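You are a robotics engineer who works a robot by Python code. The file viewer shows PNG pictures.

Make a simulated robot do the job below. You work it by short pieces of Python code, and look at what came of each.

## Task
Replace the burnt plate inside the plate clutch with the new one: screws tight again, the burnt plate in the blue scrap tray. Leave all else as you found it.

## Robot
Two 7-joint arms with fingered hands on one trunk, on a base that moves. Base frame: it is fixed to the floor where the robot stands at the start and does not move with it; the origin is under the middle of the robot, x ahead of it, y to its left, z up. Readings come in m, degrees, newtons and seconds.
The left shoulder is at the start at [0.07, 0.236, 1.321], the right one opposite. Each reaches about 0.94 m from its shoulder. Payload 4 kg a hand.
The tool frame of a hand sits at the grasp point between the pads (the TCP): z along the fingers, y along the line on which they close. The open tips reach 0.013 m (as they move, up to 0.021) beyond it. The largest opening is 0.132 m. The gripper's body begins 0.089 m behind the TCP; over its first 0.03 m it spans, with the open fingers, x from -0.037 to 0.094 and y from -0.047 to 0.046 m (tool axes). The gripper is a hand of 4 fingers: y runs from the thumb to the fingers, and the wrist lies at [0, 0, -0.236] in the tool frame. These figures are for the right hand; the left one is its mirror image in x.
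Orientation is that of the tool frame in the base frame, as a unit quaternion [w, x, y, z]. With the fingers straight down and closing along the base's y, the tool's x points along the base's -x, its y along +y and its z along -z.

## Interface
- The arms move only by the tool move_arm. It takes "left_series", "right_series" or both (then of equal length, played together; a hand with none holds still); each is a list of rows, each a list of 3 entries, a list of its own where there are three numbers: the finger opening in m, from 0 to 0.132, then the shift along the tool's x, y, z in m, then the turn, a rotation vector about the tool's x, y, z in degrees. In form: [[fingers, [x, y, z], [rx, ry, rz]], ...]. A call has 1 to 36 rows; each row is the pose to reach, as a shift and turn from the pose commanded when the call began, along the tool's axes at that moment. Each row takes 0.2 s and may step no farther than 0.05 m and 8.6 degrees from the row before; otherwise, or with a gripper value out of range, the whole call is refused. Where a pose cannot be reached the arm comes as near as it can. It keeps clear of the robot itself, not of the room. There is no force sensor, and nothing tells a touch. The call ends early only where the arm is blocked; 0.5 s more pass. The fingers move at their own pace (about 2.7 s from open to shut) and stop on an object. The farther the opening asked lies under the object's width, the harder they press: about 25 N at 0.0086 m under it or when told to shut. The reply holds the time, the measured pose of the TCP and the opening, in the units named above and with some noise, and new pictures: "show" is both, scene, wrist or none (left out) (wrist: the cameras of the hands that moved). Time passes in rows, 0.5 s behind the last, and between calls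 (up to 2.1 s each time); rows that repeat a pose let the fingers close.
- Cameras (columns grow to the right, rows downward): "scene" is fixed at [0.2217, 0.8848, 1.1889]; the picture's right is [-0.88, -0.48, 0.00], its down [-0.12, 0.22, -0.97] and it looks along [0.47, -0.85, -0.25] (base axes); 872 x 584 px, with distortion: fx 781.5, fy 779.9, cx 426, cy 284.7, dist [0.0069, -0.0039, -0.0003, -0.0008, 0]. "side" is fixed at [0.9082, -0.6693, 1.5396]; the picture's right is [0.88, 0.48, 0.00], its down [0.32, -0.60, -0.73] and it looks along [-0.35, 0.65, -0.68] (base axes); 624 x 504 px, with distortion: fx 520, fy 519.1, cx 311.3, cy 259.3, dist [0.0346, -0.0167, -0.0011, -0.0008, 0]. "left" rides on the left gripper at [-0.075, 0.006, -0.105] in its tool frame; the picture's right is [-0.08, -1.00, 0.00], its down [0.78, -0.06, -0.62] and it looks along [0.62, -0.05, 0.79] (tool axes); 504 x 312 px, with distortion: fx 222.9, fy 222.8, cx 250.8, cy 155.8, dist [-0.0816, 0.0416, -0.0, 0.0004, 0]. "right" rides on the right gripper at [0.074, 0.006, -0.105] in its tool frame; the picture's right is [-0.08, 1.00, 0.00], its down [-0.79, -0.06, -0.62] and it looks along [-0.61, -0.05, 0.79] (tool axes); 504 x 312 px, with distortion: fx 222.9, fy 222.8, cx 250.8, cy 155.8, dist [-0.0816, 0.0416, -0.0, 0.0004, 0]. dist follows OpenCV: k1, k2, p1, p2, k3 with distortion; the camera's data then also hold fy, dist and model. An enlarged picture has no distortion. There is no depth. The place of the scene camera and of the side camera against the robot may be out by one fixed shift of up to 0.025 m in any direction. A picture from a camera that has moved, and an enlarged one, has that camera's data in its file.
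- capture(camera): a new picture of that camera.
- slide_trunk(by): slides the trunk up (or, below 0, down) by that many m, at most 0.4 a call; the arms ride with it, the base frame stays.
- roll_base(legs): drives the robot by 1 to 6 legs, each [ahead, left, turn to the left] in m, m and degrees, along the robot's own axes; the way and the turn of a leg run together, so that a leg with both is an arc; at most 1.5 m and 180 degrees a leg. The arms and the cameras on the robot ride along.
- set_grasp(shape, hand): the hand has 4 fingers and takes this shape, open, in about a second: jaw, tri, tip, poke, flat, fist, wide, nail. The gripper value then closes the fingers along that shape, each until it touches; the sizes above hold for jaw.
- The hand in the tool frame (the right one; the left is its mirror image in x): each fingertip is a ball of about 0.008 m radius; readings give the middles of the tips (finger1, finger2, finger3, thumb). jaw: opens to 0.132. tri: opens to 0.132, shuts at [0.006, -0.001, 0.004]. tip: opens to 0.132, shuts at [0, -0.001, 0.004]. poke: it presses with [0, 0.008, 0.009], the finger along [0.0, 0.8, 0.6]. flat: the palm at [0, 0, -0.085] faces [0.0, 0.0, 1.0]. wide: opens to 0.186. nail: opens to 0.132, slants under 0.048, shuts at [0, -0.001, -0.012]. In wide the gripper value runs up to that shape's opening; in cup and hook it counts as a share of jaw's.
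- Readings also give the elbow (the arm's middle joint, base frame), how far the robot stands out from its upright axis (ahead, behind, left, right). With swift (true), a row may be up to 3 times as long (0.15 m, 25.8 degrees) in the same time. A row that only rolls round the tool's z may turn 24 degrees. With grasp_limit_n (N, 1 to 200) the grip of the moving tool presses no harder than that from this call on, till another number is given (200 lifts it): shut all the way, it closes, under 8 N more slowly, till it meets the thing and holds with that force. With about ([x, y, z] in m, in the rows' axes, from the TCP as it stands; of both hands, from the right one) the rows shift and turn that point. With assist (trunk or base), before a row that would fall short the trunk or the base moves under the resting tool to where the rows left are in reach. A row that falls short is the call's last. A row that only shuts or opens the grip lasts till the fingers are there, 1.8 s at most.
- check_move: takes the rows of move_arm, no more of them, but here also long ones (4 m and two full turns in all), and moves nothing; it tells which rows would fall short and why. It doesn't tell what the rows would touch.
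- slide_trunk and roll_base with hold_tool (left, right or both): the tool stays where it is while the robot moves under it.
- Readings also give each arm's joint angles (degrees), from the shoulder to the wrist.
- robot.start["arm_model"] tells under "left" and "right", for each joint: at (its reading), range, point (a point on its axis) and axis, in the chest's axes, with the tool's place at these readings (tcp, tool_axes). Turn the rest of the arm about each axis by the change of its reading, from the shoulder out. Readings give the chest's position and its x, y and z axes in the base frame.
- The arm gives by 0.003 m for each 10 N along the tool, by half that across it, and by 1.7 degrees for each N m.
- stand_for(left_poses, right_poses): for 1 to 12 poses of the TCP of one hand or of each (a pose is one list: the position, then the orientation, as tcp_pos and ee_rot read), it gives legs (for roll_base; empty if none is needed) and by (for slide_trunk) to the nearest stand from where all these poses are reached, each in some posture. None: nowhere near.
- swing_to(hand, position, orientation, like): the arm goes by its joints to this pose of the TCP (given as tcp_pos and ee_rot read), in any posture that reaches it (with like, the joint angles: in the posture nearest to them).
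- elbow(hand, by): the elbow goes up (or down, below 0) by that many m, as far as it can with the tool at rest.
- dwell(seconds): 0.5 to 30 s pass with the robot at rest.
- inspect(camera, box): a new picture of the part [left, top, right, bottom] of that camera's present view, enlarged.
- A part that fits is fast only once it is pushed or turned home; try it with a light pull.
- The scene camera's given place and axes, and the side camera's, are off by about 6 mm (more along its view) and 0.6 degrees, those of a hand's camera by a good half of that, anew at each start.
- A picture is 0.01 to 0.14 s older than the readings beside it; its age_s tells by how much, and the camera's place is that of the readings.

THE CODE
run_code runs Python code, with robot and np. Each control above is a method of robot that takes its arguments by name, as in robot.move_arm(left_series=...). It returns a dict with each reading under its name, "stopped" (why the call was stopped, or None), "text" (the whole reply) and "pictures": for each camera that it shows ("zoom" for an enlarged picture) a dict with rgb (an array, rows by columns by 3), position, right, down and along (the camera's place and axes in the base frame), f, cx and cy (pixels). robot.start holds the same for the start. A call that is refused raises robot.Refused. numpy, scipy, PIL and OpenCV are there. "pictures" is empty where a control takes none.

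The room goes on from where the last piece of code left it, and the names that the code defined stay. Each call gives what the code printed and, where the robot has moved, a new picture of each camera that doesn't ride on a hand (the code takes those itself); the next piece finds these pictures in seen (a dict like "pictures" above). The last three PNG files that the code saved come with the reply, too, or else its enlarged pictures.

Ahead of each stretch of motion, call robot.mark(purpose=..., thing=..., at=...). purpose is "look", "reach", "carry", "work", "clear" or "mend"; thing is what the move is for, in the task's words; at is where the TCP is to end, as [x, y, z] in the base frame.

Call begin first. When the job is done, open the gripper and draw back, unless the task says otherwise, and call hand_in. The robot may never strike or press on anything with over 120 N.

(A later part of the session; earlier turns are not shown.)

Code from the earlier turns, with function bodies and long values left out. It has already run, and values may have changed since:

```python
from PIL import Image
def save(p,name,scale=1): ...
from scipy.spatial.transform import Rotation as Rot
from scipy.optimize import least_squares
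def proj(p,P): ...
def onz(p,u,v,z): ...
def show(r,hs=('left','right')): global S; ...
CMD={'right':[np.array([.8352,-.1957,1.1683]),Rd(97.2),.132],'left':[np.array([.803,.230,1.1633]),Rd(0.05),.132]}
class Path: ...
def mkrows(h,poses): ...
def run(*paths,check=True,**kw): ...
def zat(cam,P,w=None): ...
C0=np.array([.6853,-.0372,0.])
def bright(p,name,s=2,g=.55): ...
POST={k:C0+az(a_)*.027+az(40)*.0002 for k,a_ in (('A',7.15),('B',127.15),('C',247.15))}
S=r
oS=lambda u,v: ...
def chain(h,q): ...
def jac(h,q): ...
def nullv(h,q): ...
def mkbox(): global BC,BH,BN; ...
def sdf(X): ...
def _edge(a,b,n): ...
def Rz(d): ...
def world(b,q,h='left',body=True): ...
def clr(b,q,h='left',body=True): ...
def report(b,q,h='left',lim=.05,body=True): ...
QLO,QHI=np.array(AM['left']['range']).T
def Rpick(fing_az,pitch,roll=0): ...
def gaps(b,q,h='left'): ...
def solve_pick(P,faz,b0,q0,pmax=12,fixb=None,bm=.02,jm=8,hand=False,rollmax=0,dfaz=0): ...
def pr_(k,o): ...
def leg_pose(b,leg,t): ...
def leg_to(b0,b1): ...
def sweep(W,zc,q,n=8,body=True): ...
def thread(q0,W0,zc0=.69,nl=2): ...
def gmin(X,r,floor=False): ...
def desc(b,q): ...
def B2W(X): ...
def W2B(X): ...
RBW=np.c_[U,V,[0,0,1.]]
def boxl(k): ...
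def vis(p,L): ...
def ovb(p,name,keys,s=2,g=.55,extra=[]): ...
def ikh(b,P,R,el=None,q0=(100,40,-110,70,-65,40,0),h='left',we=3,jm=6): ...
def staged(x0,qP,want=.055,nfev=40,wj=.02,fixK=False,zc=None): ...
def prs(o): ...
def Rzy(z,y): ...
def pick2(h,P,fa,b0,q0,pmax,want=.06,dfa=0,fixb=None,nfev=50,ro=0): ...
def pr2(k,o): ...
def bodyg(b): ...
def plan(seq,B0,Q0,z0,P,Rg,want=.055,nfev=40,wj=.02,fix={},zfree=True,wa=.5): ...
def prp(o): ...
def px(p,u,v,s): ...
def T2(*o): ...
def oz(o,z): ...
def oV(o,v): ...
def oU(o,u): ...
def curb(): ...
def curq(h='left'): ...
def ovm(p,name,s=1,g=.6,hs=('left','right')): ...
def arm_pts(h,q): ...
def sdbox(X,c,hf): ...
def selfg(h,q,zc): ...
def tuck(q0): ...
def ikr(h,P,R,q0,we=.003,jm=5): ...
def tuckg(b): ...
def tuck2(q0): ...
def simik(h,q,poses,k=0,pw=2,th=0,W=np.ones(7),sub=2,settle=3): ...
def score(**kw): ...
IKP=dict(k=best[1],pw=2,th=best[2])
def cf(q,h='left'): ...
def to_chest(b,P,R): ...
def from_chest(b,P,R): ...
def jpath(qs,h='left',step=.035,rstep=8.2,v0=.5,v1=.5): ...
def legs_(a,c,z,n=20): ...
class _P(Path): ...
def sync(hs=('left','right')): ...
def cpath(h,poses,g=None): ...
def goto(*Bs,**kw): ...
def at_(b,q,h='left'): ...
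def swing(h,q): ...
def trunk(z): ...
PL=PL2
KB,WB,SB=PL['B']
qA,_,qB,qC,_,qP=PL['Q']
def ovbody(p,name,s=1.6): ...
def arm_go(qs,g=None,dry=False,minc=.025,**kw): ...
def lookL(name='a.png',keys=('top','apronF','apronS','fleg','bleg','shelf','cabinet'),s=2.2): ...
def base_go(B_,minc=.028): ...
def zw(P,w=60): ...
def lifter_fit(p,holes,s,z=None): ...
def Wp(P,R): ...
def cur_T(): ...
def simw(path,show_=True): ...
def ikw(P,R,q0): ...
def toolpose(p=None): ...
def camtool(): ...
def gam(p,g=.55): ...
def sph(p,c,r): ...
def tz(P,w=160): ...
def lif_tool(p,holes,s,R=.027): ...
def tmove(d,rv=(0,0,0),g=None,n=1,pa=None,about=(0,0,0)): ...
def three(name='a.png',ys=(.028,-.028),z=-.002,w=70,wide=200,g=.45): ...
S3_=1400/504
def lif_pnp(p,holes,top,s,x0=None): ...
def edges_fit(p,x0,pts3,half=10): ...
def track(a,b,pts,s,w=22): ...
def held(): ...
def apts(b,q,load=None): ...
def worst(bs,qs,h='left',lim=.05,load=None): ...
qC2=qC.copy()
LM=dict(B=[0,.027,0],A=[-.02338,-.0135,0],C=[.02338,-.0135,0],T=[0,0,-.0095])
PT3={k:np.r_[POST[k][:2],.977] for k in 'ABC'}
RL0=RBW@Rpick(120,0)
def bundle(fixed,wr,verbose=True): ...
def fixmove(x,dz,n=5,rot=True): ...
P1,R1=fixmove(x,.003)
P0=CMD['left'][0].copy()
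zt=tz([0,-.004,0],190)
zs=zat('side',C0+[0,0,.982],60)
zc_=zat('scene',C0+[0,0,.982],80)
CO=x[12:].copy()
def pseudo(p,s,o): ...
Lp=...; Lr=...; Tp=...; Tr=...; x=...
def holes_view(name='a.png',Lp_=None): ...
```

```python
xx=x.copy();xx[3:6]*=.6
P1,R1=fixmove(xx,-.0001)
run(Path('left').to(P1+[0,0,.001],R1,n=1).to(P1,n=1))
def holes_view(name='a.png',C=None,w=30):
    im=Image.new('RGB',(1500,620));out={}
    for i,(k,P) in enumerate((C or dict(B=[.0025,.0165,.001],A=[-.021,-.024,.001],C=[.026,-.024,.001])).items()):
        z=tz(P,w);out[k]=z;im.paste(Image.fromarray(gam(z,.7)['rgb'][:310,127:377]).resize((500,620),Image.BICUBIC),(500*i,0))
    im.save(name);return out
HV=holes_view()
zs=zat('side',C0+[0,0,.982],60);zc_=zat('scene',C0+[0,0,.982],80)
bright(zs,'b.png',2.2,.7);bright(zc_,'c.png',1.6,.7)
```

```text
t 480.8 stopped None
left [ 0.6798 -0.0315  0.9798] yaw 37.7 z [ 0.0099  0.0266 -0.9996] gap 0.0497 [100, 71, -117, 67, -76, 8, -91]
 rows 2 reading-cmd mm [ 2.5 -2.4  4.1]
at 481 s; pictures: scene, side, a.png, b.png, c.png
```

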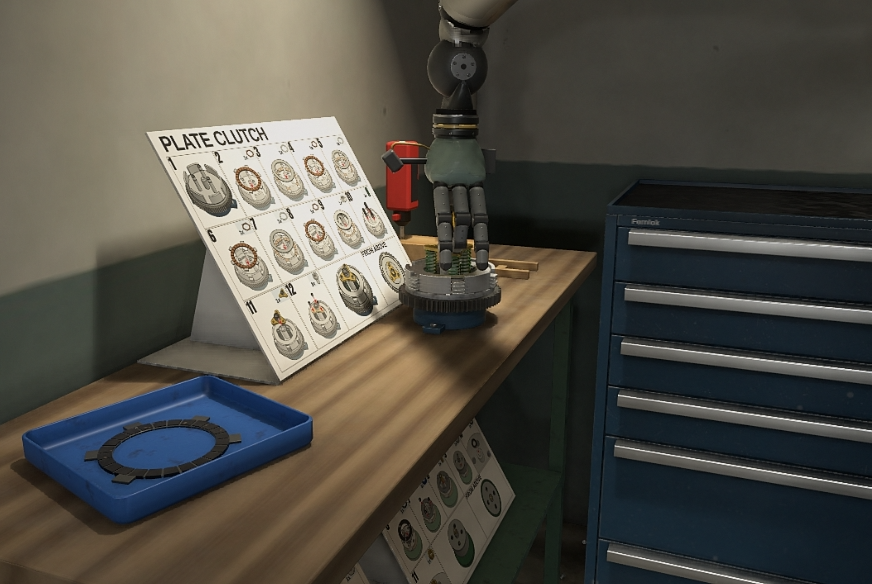

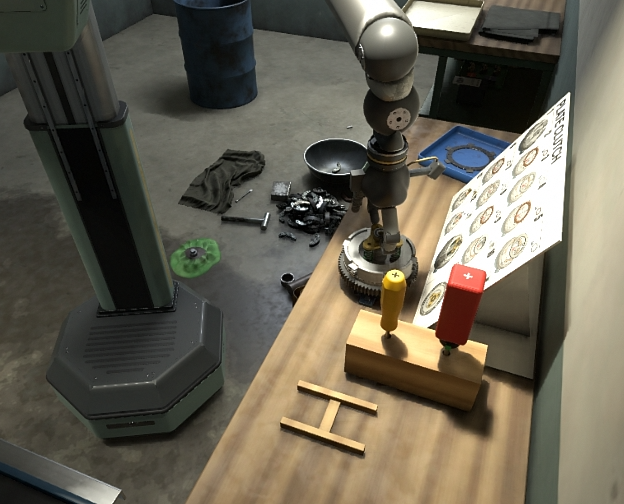

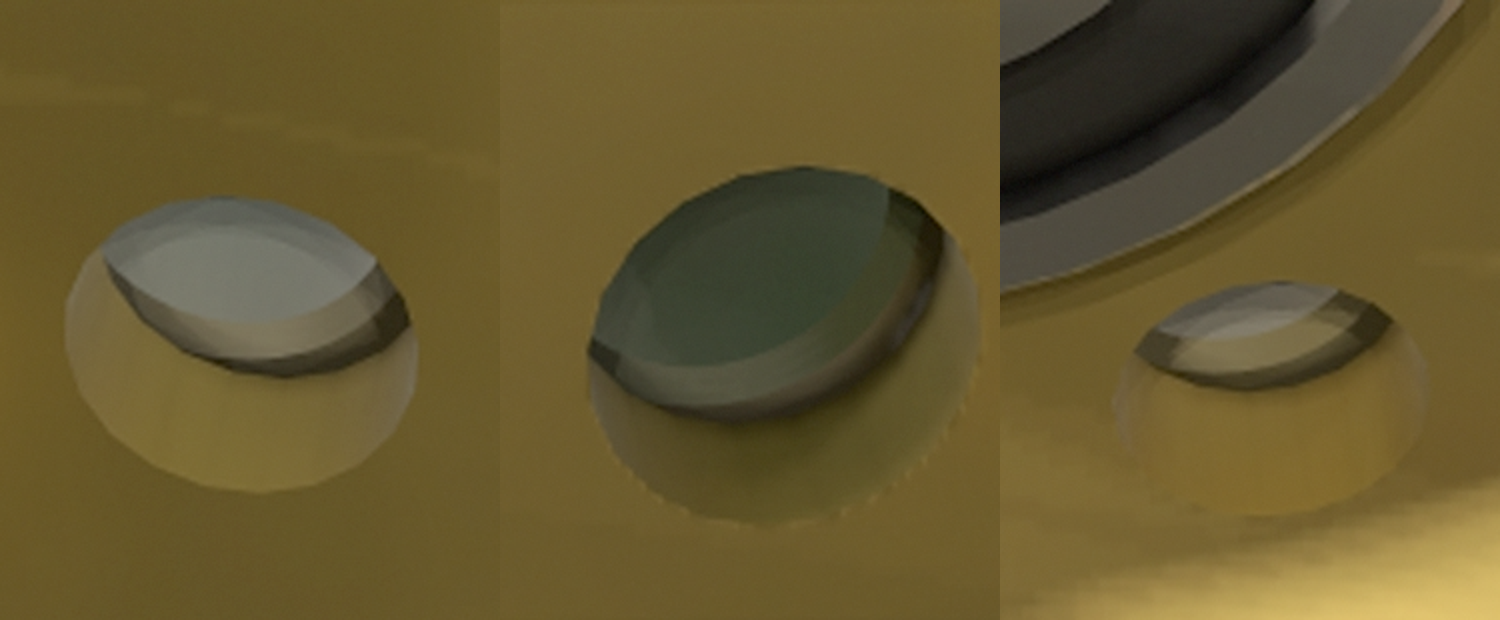

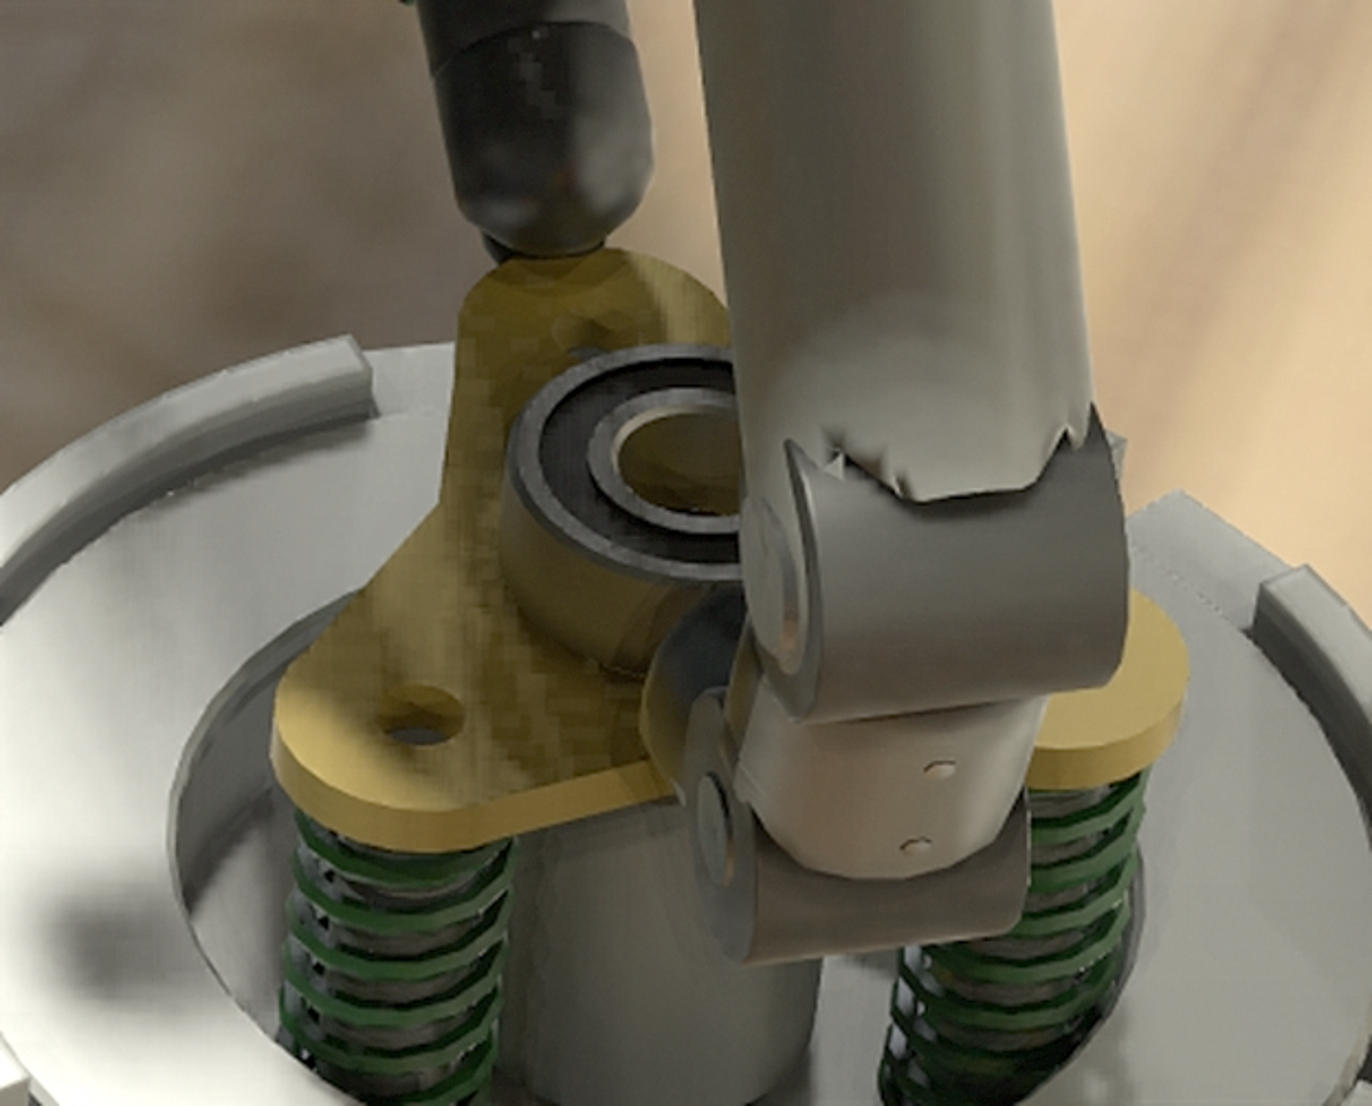

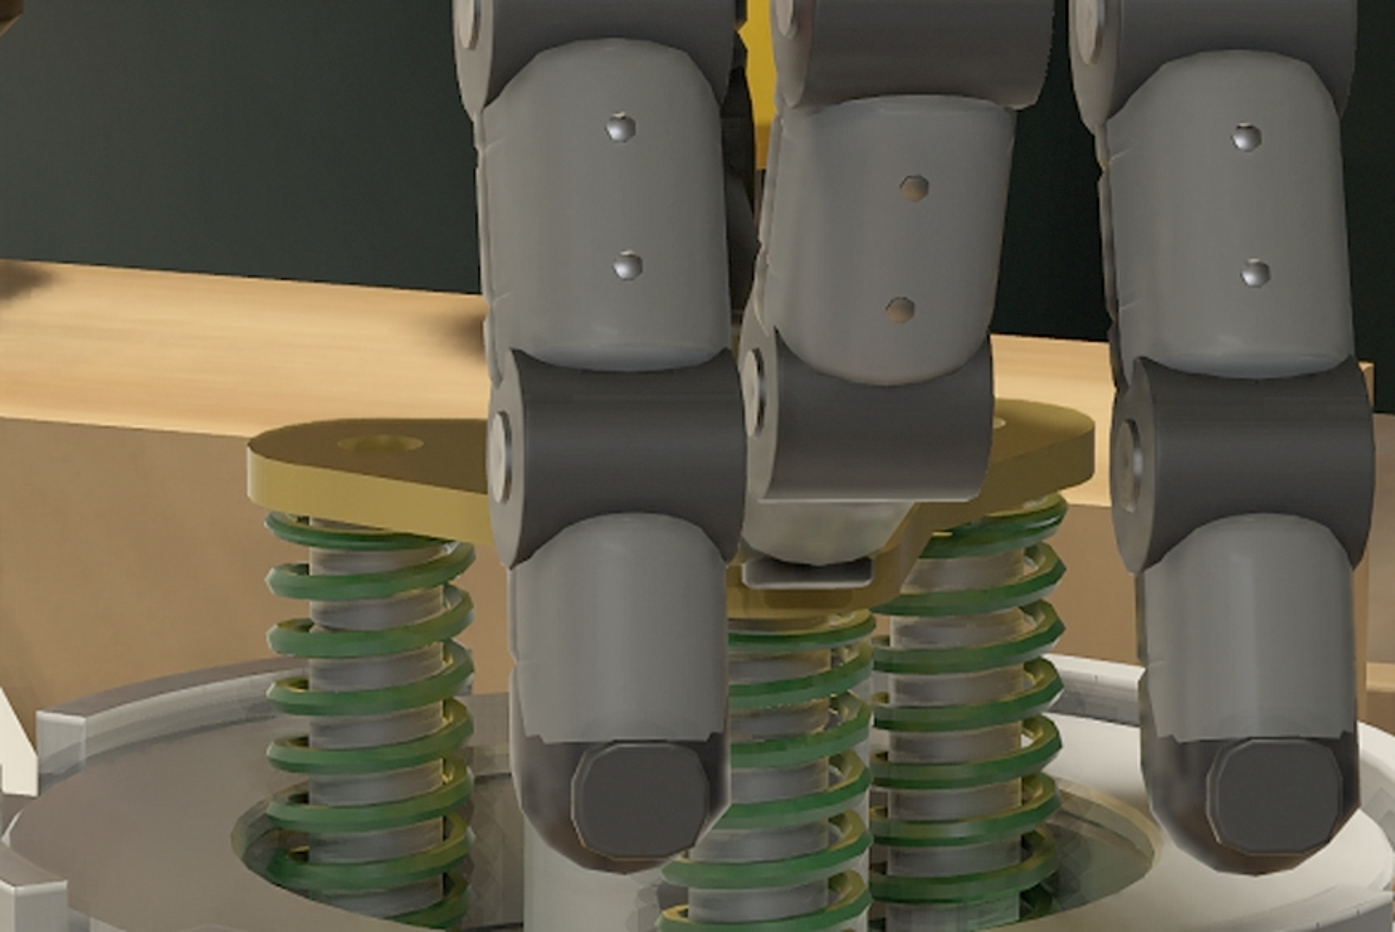

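```python
def bp(z,i,pts,zz): return np.array([onz(z,(u-500*i+.5)/2-.5+127,(v+.5)/2-.5,zz)[:2] for u,v in pts])*1000
def cfit(P,r=None):
    c0=P.mean(0)-[1.5,0]
    if r is None: s=least_squares(lambda x:np.linalg.norm(P-x[:2],axis=1)-x[2],np.r_[c0,3]);return s.x[:2],s.x[2]
    s=least_squares(lambda x:np.linalg.norm(P-x,axis=1)-r,c0);return s.x,r
OB=dict(B=([(108,258),(160,298),(210,317),(262,322),(320,304),(375,262)],[(112,265),(170,343),(230,370),(290,377),(350,363),(408,328)],[(65,325),(105,243),(225,197),(340,228),(418,345),(370,450),(260,491),(130,445)]),
A=([(605,348),(660,364),(720,365),(800,333),(860,275),(888,195)],[(595,360),(650,405),(725,422),(820,400),(900,335),(943,240)],[(588,370),(625,265),(720,188),(810,167),(900,195),(978,310),(930,455),(770,527),(640,478)]),
C=([(1157,335),(1200,339),(1250,337),(1300,318),(1338,292)],[(1135,352),(1190,381),(1260,390),(1330,370),(1392,322)],[(1113,410),(1160,325),(1290,281),(1385,312),(1431,385),(1390,470),(1260,517),(1150,480)]))
for i,k in enumerate('BAC'):
    po,bo,to=OB[k];ct,rt=cfit(bp(HV[k],i,to,-.0002));cb,_=cfit(bp(HV[k],i,bo,.0039),rt);cp,rp=cfit(bp(HV[k],i,po,.0039));cp2,_=cfit(bp(HV[k],i,po,.0039),2.95)
    print(k,'top',ct.round(2),round(rt,2),'bottom',cb.round(2),'post',cp.round(2),round(rp,2),'post-hole',(cp2-cb).round(2))
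x,_=bundle([(zs,2.2,dict(C=(421,714),B=(598,327),T=(690,461)),pseudo(zs,2.2,CO[:2])),(zc_,1.6,dict(A=(379,443),C=(963,421)),pseudo(zc_,1.6,CO[2:]))],(zt,S3_,dict(B=(453,444),A=(1007,222),C=(901,697),T=(787,541)),{}))
print(CMD['left'][1][:,:2].T.round(2))
```

```text
B top [ 1.25 18.49] 3.38 bottom [ 1.48 18.37] post [ 0.51 19.08] 3.07 post-hole [-0.83  0.7 ]
A top [-21.77 -22.02] 3.4 bottom [-21.66 -22.09] post [-22.44 -21.15] 3.18 post-hole [-0.55  0.76]
C top [ 26.23 -22.21] 3.48 bottom [ 26.33 -22.33] post [ 24.95 -21.24] 3.44 post-hole [-0.87  0.87]
lifter off mm [-0.02 -0.83  0.63] rot [0.23 0.43 0.36] | tool [ 4.  -1.3  5.8] [ 0.91  0.4  -0.13] cam [-0.05  0.13  0.06 -0.14] res 0.59
[[-0.79 -0.61 -0.02]
 [-0.61  0.79  0.02]]
at 481 s; pictures: none, as the robot has not moved
```

```python
run(Path('left').by([.0001,.001,0],n=2))
HV=holes_view()
```

```text
t 481.3 stopped None
left [ 0.6799 -0.0291  0.9782] yaw 37.7 z [ 0.0106  0.0247 -0.9996] gap 0.0497 [100, 71, -117, 67, -76, 8, -91]
 rows 2 reading-cmd mm [ 2.5 -1.   2.5]
at 481 s; pictures: scene, side, a.png
```

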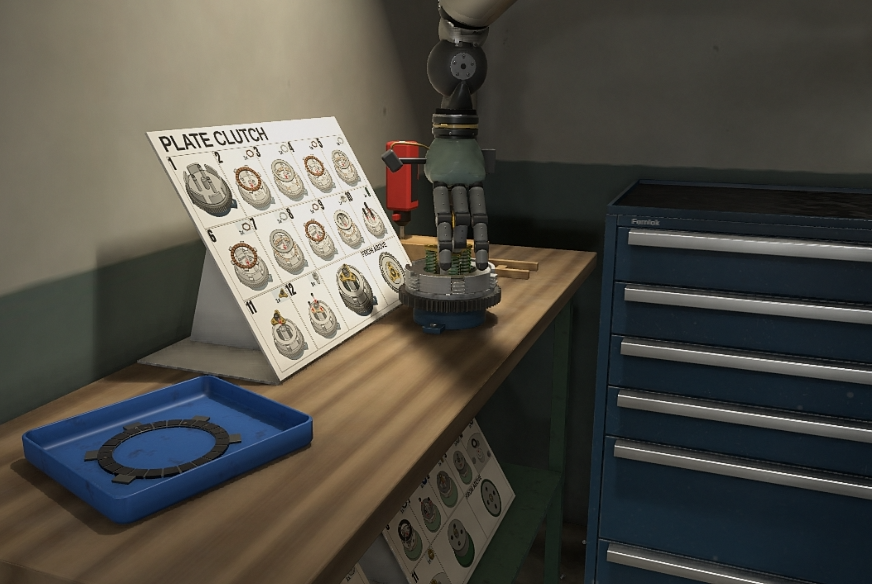

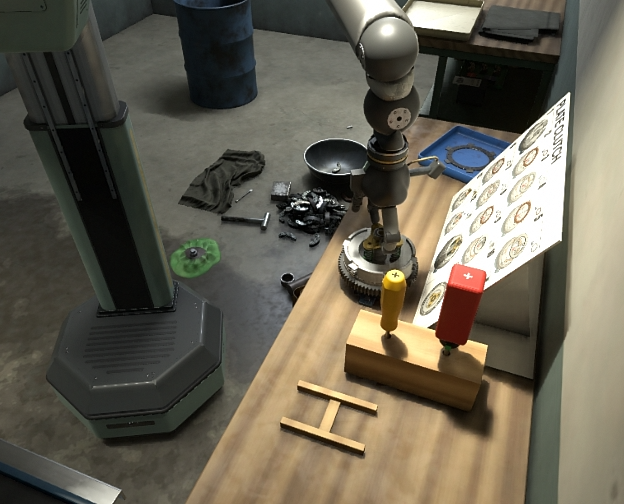

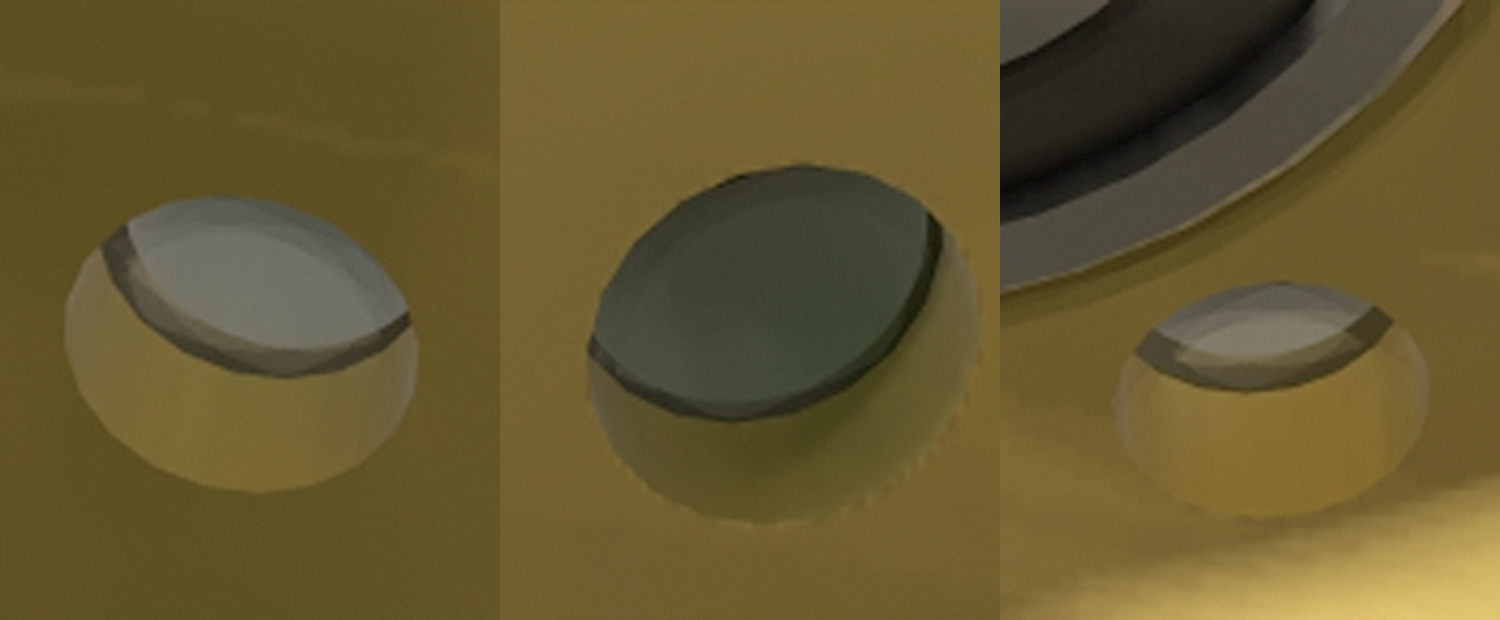

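```python
import inspect as _insp, linecache
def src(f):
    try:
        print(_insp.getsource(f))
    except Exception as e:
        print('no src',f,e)
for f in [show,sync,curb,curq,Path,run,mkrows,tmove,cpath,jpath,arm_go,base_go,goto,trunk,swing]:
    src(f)
```

```text
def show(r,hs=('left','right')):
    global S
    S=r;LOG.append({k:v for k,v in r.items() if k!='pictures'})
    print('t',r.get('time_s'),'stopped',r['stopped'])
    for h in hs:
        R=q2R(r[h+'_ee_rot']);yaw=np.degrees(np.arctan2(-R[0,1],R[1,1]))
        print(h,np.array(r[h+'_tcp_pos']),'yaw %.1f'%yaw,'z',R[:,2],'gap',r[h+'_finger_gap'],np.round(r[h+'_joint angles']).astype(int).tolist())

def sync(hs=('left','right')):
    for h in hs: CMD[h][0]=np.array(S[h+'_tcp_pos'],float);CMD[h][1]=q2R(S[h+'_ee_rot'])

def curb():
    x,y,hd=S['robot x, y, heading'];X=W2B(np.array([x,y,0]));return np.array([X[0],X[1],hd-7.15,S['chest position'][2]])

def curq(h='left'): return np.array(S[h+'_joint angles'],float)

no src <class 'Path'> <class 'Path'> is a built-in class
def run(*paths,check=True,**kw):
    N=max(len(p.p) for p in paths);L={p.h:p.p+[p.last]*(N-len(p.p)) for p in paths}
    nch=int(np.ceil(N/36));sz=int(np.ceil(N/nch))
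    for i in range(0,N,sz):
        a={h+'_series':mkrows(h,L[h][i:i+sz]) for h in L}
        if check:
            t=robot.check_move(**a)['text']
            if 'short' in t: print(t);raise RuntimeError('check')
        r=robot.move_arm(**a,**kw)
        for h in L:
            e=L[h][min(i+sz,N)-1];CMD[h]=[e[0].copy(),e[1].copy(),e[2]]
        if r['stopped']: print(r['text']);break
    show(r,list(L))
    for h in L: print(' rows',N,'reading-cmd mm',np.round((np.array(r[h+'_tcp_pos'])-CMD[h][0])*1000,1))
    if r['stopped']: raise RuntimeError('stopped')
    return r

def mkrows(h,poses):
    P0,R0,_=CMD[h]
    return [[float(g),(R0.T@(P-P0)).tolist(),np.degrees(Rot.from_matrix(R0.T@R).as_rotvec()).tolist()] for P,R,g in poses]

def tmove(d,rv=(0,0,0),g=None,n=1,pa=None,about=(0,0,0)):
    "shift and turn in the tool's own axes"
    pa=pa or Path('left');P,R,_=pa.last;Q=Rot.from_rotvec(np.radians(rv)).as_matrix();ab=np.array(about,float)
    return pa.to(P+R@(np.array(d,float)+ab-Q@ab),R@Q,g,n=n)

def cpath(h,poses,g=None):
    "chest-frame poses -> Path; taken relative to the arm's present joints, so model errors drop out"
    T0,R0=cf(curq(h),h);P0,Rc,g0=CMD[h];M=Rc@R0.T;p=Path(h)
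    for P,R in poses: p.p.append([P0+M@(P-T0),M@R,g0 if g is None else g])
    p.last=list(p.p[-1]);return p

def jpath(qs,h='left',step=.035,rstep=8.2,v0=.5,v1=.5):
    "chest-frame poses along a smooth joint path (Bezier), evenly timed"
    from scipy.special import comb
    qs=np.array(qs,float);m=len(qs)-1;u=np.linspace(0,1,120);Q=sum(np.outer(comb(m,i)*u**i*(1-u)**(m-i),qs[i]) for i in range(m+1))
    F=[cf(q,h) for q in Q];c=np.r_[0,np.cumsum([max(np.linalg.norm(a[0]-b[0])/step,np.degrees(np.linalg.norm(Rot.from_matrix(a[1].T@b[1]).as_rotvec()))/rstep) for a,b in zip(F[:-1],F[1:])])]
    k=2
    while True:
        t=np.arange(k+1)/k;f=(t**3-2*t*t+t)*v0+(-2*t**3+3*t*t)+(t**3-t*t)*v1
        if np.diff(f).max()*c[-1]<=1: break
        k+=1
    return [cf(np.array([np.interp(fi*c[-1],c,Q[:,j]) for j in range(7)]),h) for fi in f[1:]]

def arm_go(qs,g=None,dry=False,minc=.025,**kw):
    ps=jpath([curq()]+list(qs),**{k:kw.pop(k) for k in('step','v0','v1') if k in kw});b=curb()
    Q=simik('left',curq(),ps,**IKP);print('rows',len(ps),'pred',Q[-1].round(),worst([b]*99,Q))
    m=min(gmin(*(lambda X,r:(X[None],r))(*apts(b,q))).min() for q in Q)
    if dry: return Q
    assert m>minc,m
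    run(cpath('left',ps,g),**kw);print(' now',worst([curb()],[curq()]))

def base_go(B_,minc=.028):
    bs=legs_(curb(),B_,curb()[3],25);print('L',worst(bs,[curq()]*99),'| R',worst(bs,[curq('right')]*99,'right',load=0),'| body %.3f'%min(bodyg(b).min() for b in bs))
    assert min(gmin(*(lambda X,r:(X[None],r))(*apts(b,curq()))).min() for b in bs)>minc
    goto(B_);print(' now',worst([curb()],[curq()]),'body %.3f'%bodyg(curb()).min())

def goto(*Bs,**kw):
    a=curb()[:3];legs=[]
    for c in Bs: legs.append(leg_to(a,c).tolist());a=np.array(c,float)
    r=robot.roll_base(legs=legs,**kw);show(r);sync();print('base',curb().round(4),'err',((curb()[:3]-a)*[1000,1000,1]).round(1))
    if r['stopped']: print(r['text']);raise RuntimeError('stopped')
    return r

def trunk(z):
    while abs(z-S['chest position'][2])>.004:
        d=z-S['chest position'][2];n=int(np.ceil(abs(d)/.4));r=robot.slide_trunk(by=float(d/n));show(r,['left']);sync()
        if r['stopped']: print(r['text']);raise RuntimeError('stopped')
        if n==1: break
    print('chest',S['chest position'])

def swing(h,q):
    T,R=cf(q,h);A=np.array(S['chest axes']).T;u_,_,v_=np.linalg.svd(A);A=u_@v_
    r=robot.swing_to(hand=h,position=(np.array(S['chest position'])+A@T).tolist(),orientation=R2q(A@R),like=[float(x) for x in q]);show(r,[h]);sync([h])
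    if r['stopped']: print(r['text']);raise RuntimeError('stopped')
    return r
at 481 s; pictures: none, as the robot has not moved
```

```python
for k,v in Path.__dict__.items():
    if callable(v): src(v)
hv=holes_view('a.png')
zt=three('b.png')
print(S['left_tcp_pos'],S['left_ee_rot'],S['left_finger_gap']);print({k:v for k,v in S.items() if 'left' in k})
print(CMD['left'])
```

```text
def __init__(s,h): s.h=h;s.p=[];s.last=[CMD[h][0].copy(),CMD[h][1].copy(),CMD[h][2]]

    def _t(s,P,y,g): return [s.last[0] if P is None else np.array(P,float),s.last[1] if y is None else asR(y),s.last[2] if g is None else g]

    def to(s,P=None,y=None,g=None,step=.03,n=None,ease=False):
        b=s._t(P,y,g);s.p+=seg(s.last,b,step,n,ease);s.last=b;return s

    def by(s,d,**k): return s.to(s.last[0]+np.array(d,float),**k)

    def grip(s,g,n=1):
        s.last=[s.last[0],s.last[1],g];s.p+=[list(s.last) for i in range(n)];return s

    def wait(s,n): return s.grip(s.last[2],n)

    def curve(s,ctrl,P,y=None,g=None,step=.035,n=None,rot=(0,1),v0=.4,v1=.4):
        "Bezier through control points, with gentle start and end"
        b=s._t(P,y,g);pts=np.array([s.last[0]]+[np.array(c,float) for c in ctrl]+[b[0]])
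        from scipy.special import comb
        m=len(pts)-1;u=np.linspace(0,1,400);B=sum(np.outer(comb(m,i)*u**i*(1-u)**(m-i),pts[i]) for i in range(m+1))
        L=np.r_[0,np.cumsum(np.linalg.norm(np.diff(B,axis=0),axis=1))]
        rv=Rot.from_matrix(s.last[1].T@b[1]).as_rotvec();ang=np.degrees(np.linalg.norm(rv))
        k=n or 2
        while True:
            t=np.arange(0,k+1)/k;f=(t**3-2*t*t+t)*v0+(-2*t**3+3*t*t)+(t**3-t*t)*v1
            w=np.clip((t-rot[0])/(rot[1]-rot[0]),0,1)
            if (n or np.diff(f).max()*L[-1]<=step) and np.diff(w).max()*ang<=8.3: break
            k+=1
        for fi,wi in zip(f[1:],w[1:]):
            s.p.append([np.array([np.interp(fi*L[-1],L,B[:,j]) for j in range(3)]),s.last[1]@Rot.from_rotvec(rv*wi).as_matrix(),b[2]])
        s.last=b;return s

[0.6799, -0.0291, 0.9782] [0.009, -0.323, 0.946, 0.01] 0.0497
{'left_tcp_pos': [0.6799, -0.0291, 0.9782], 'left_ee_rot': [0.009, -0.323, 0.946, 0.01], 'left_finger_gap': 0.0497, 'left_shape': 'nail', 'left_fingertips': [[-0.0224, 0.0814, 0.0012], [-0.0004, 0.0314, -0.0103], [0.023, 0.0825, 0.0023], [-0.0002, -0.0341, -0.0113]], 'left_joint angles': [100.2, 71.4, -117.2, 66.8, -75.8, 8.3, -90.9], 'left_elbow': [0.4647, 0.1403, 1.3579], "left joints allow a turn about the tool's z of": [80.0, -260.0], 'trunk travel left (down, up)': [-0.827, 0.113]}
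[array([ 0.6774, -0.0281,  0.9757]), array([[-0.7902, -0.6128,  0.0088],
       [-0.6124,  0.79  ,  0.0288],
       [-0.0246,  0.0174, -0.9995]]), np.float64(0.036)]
at 481 s; pictures: a.png, b.png
```

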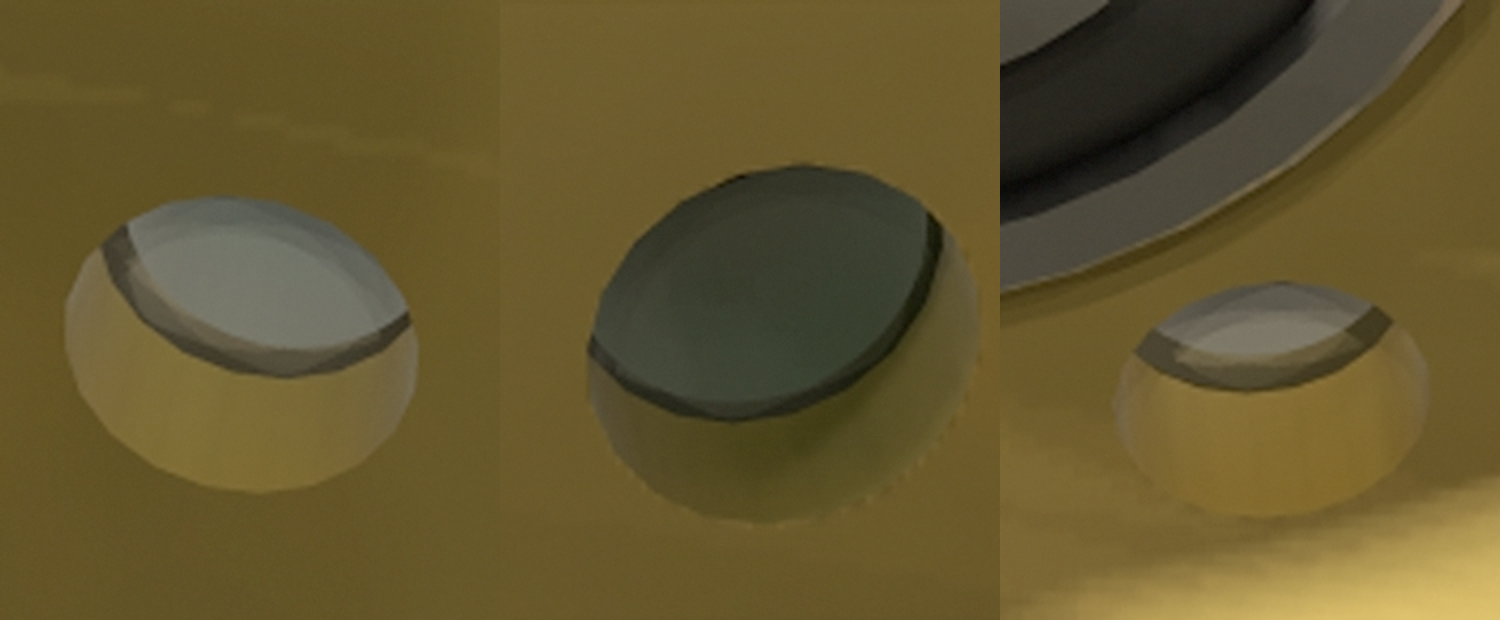

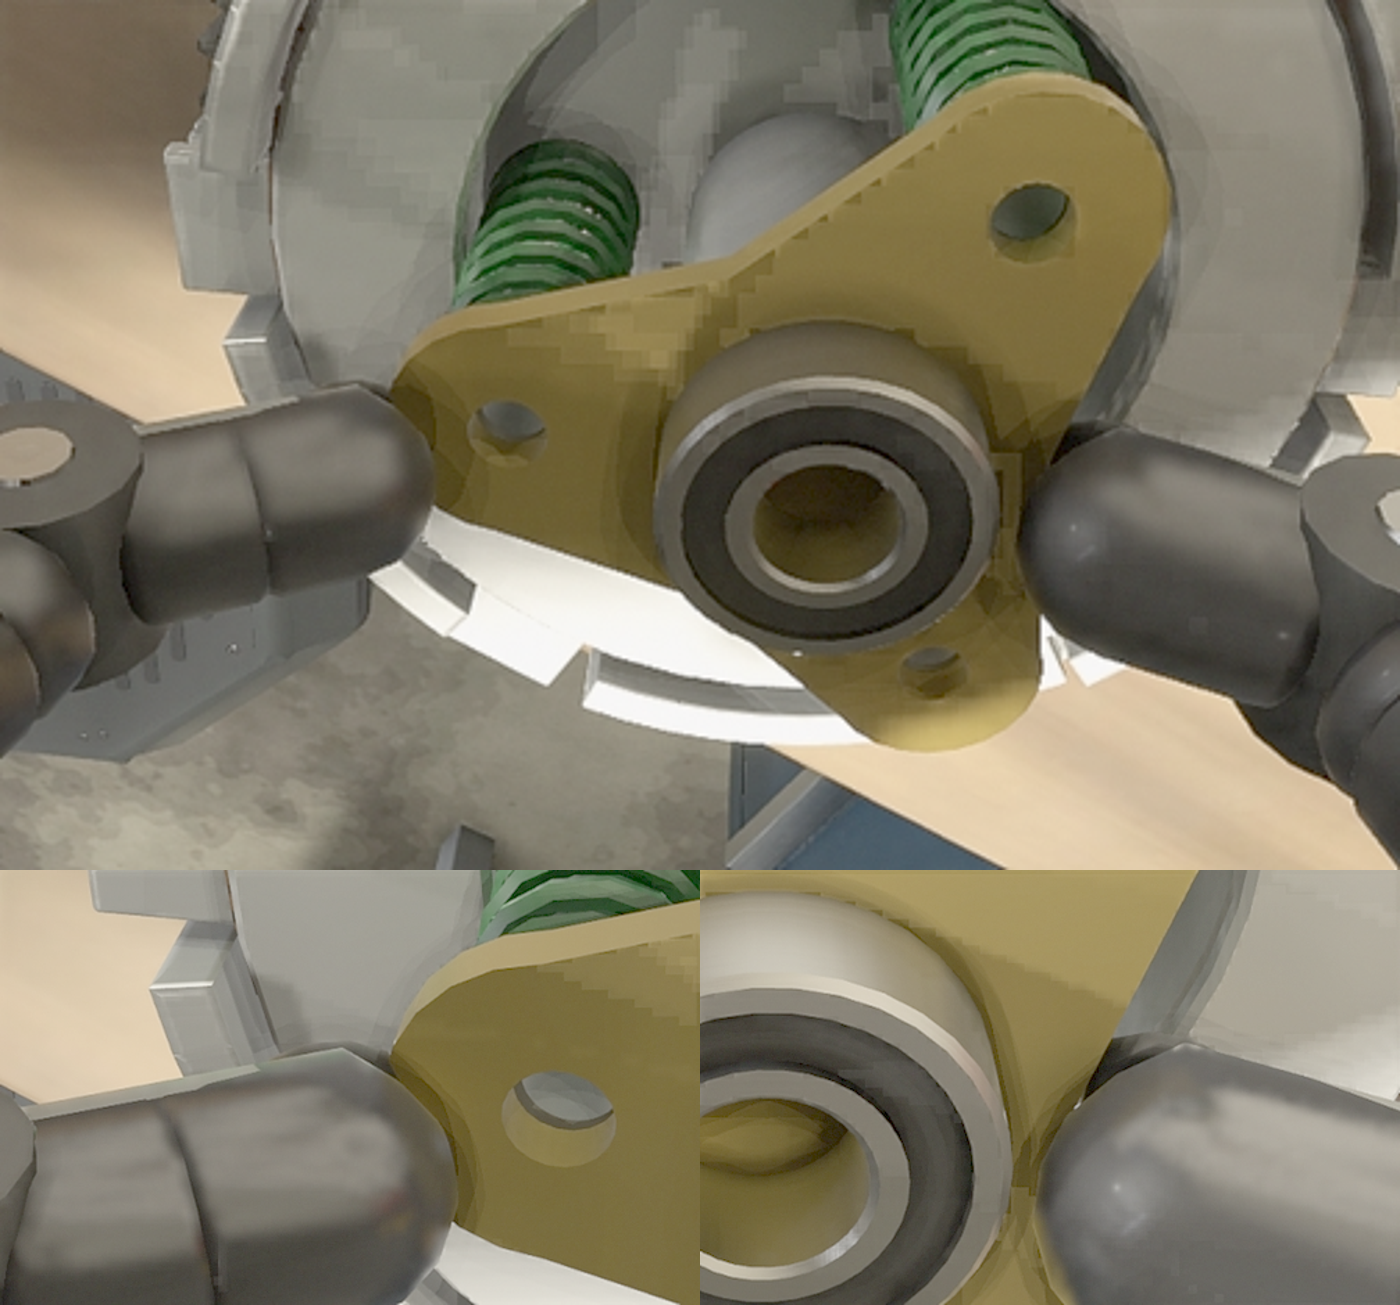

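```python
robot.mark(purpose='clear',thing='lifter plate of the clutch',at=(CMD['left'][0]+[0,0,.02]).tolist())
run(Path('left').to(CMD['left'][0]+[0,0,.0006],g=.0515,n=1).to(CMD['left'][0]+[0,0,.002],g=.0515,n=1))
print(S['left_fingertips'])
zt=three('b.png');hv=holes_view('a.png',dict(B=[.0025,.0165,.003],A=[-.021,-.024,.003],C=[.026,-.024,.003]))
```

```text
t 482.2 stopped None
left [ 0.6802 -0.0293  0.9801] yaw 37.7 z [ 0.0106  0.0247 -0.9996] gap 0.051 [100, 71, -117, 67, -76, 8, -91]
 rows 2 reading-cmd mm [ 2.8 -1.2  2.4]
[[-0.0226, 0.0903, -0.0024], [0.0002, 0.0332, -0.0084], [0.0234, 0.0895, -0.0027], [0.0001, -0.0346, -0.0103]]
at 482 s; pictures: scene, side, b.png, a.png
```

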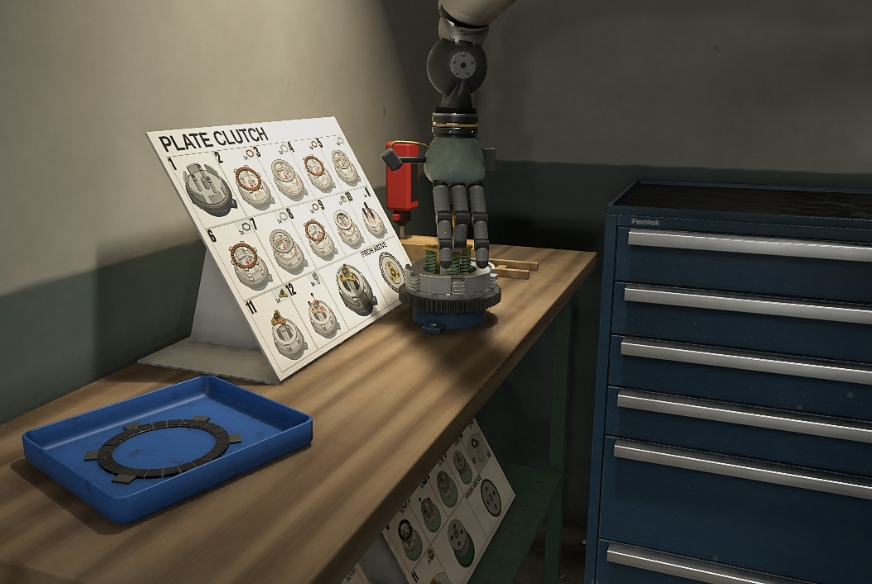

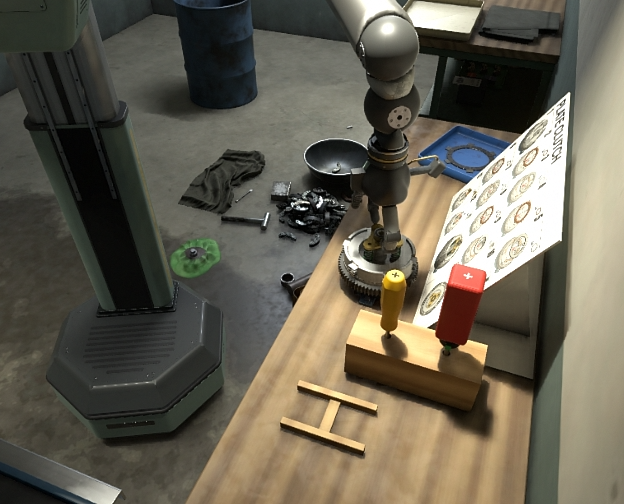

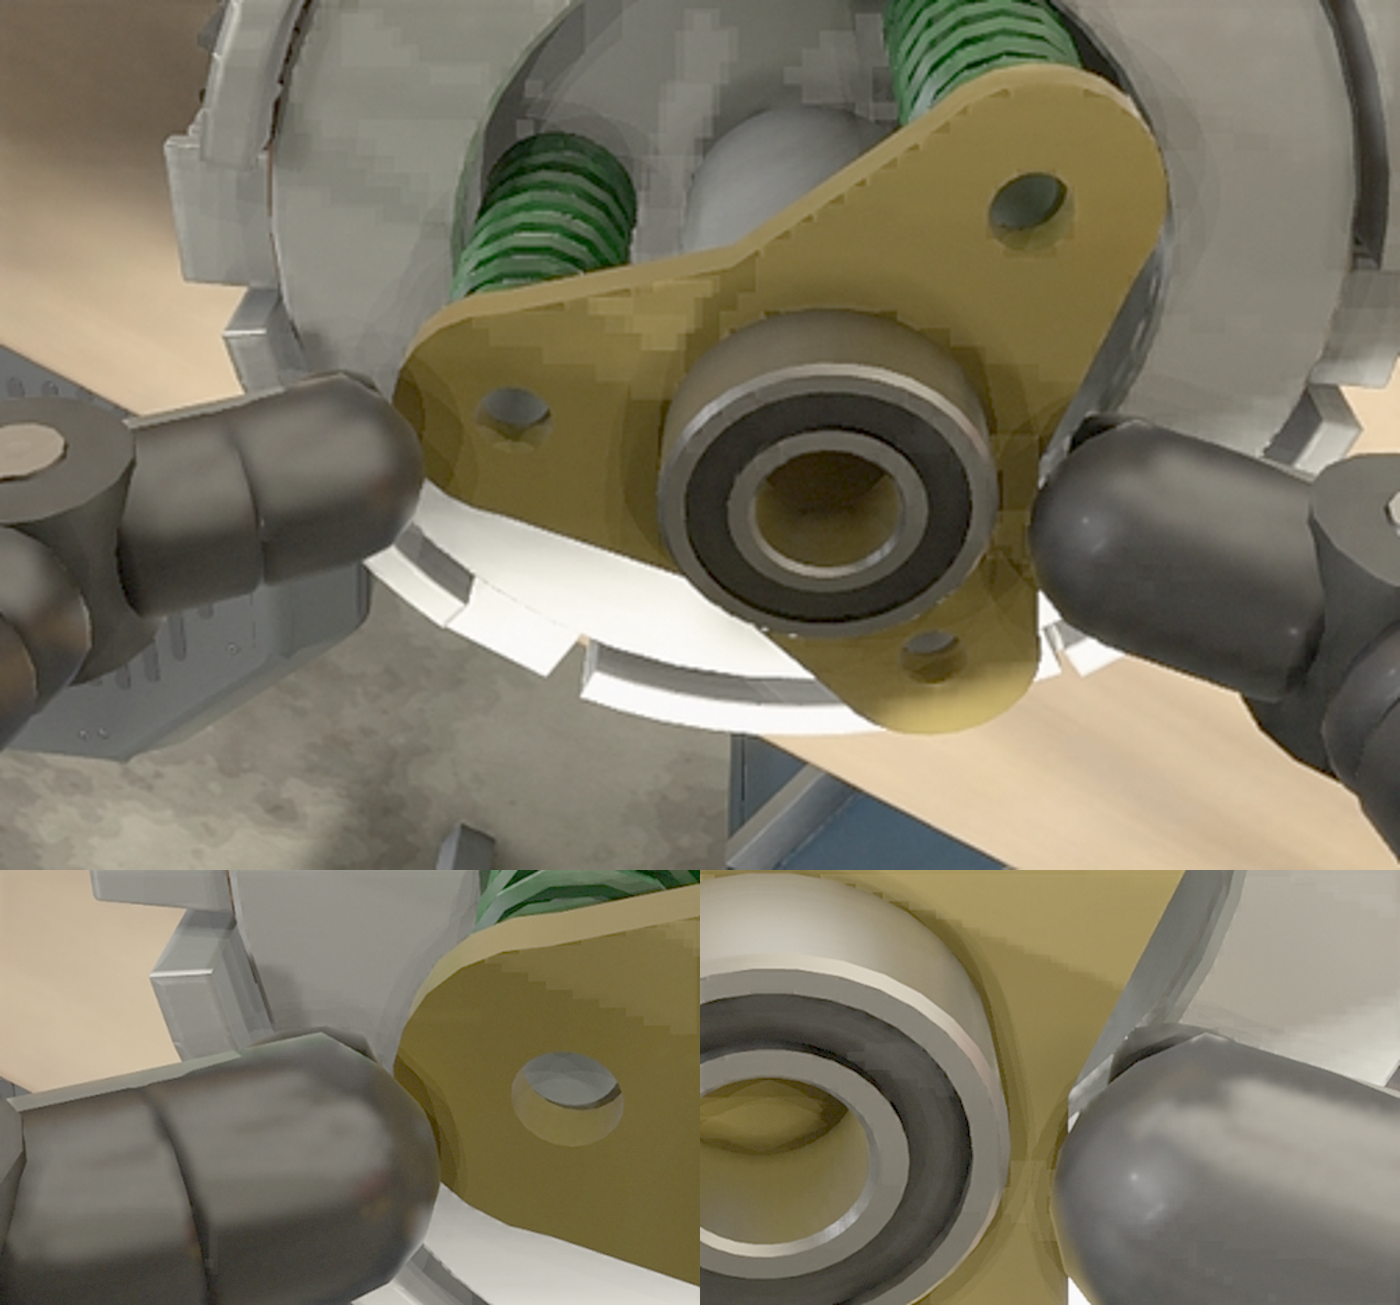

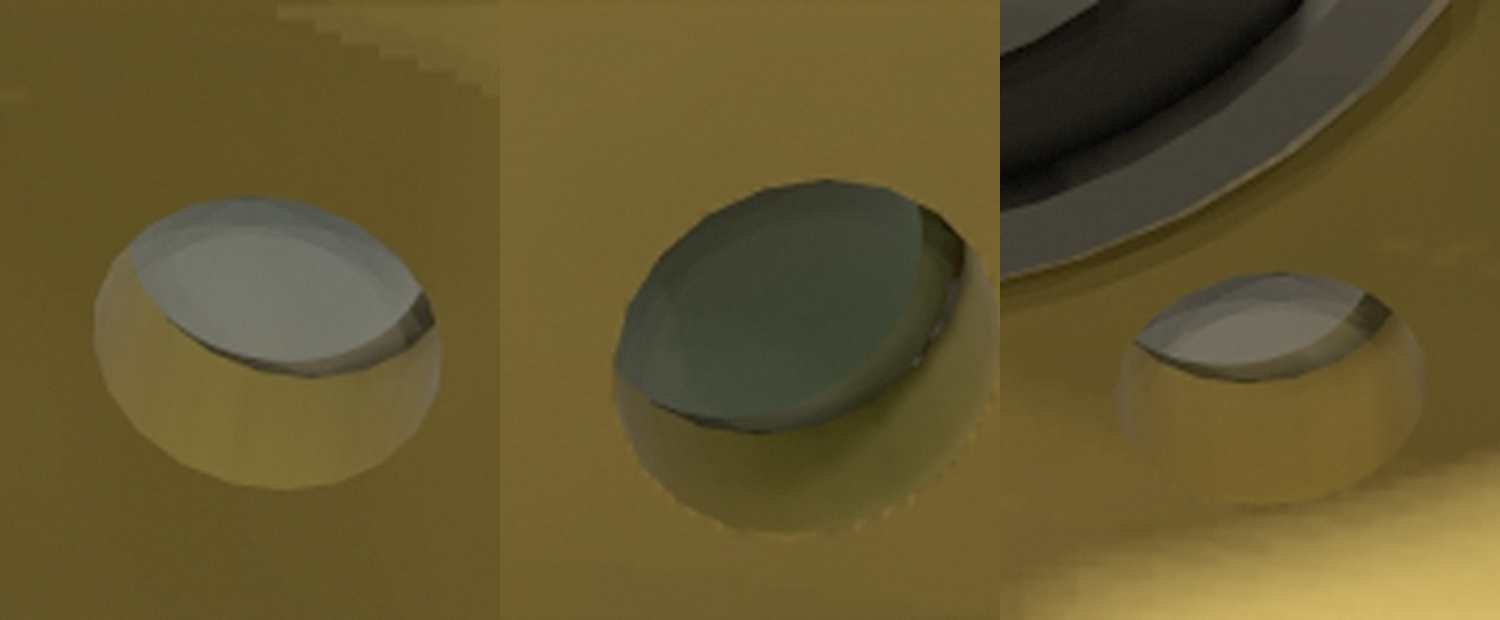

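```python
P0=CMD['left'][0].copy()
run(Path('left').to(P0+[0,0,.002],g=.055,n=1).to(P0+[0,0,.007],n=1).to(P0+[0,0,.018],n=1).to(P0+[0,0,.026],n=1))
print(S['left_fingertips'])
zt=three('b.png',z=.024);hv=holes_view('a.png',dict(B=[.0025,.0165,.029],A=[-.021,-.024,.029],C=[.026,-.024,.029]),w=26)
for q in (qA,qB,qC,qC2,qP):
    X,r,T,R=world(np.r_[KB[:3],1.1],np.array(q,float),body=False);print(np.round(q),T,'x',R[:,0].round(2),'y',R[:,1].round(2),'z',R[:,2].round(2))
print(PL['Q'].round() if hasattr(PL['Q'],'round') else PL['Q']);print(QLO,QHI,IKP)
```

```text
t 483.4 stopped None
left [ 0.6806 -0.0292  1.0067] yaw 37.8 z [ 0.0143  0.026  -0.9996] gap 0.0543 [104, 72, -116, 67, -80, 7, -92]
 rows 4 reading-cmd mm [ 3.2 -1.1  3. ]
[[-0.023, 0.1031, -0.0119], [0.0001, 0.0346, -0.0066], [0.0236, 0.1002, -0.0102], [0.0001, -0.0365, -0.0077]]
[  98.   83.  -95.  115.   -9.   19. -101.] [ 0.3738 -0.4246  1.0889] x [-0.9  0.4 -0.2] y [ 0.22  0.02 -0.97] z [-0.38 -0.92 -0.11]
[ 100.   56.  -98.   58.   -7.   16. -100.] [ 0.6887 -0.5526  1.1291] x [-0.96 -0.16 -0.23] y [ 0.21  0.12 -0.97] z [ 0.18 -0.98 -0.08]
[  97.   47. -127.   52.  -54.   36. -104.] [ 0.5954 -0.3486  0.7294] x [-0.99  0.06  0.15] y [ 0.02  0.97 -0.25] z [-0.16 -0.25 -0.96]
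[  97.   47. -127.   55.  -54.   36. -104.] [ 0.5728 -0.3502  0.7226] x [-0.98  0.1   0.18] y [ 0.06  0.97 -0.24] z [-0.2  -0.23 -0.95]
[  62.   36. -124.   40.  -38.   18. -141.] [ 0.5469 -0.2384  0.4382] x [-0.72  0.69 -0.  ] y [0.69 0.72 0.  ] z [ 0.  0. -1.]
[[  98.   83.  -95.  115.   -9.   19. -101.]
 [  99.   70.  -96.   86.   -8.   17. -101.]
 [ 100.   56.  -98.   58.   -7.   16. -100.]
 [  97.   47. -127.   52.  -54.   36. -104.]
 [  80.   43. -123.   47.  -46.   28. -121.]
 [  62.   36. -124.   40.  -38.   18. -141.]]
[ -66.  -23. -147.    2.  -84. -115. -172.] [170. 147. 147. 144.  84. 115. 172.] {'k': 8, 'pw': 2, 'th': 0.85}
at 483 s; pictures: scene, side, b.png, a.png
```

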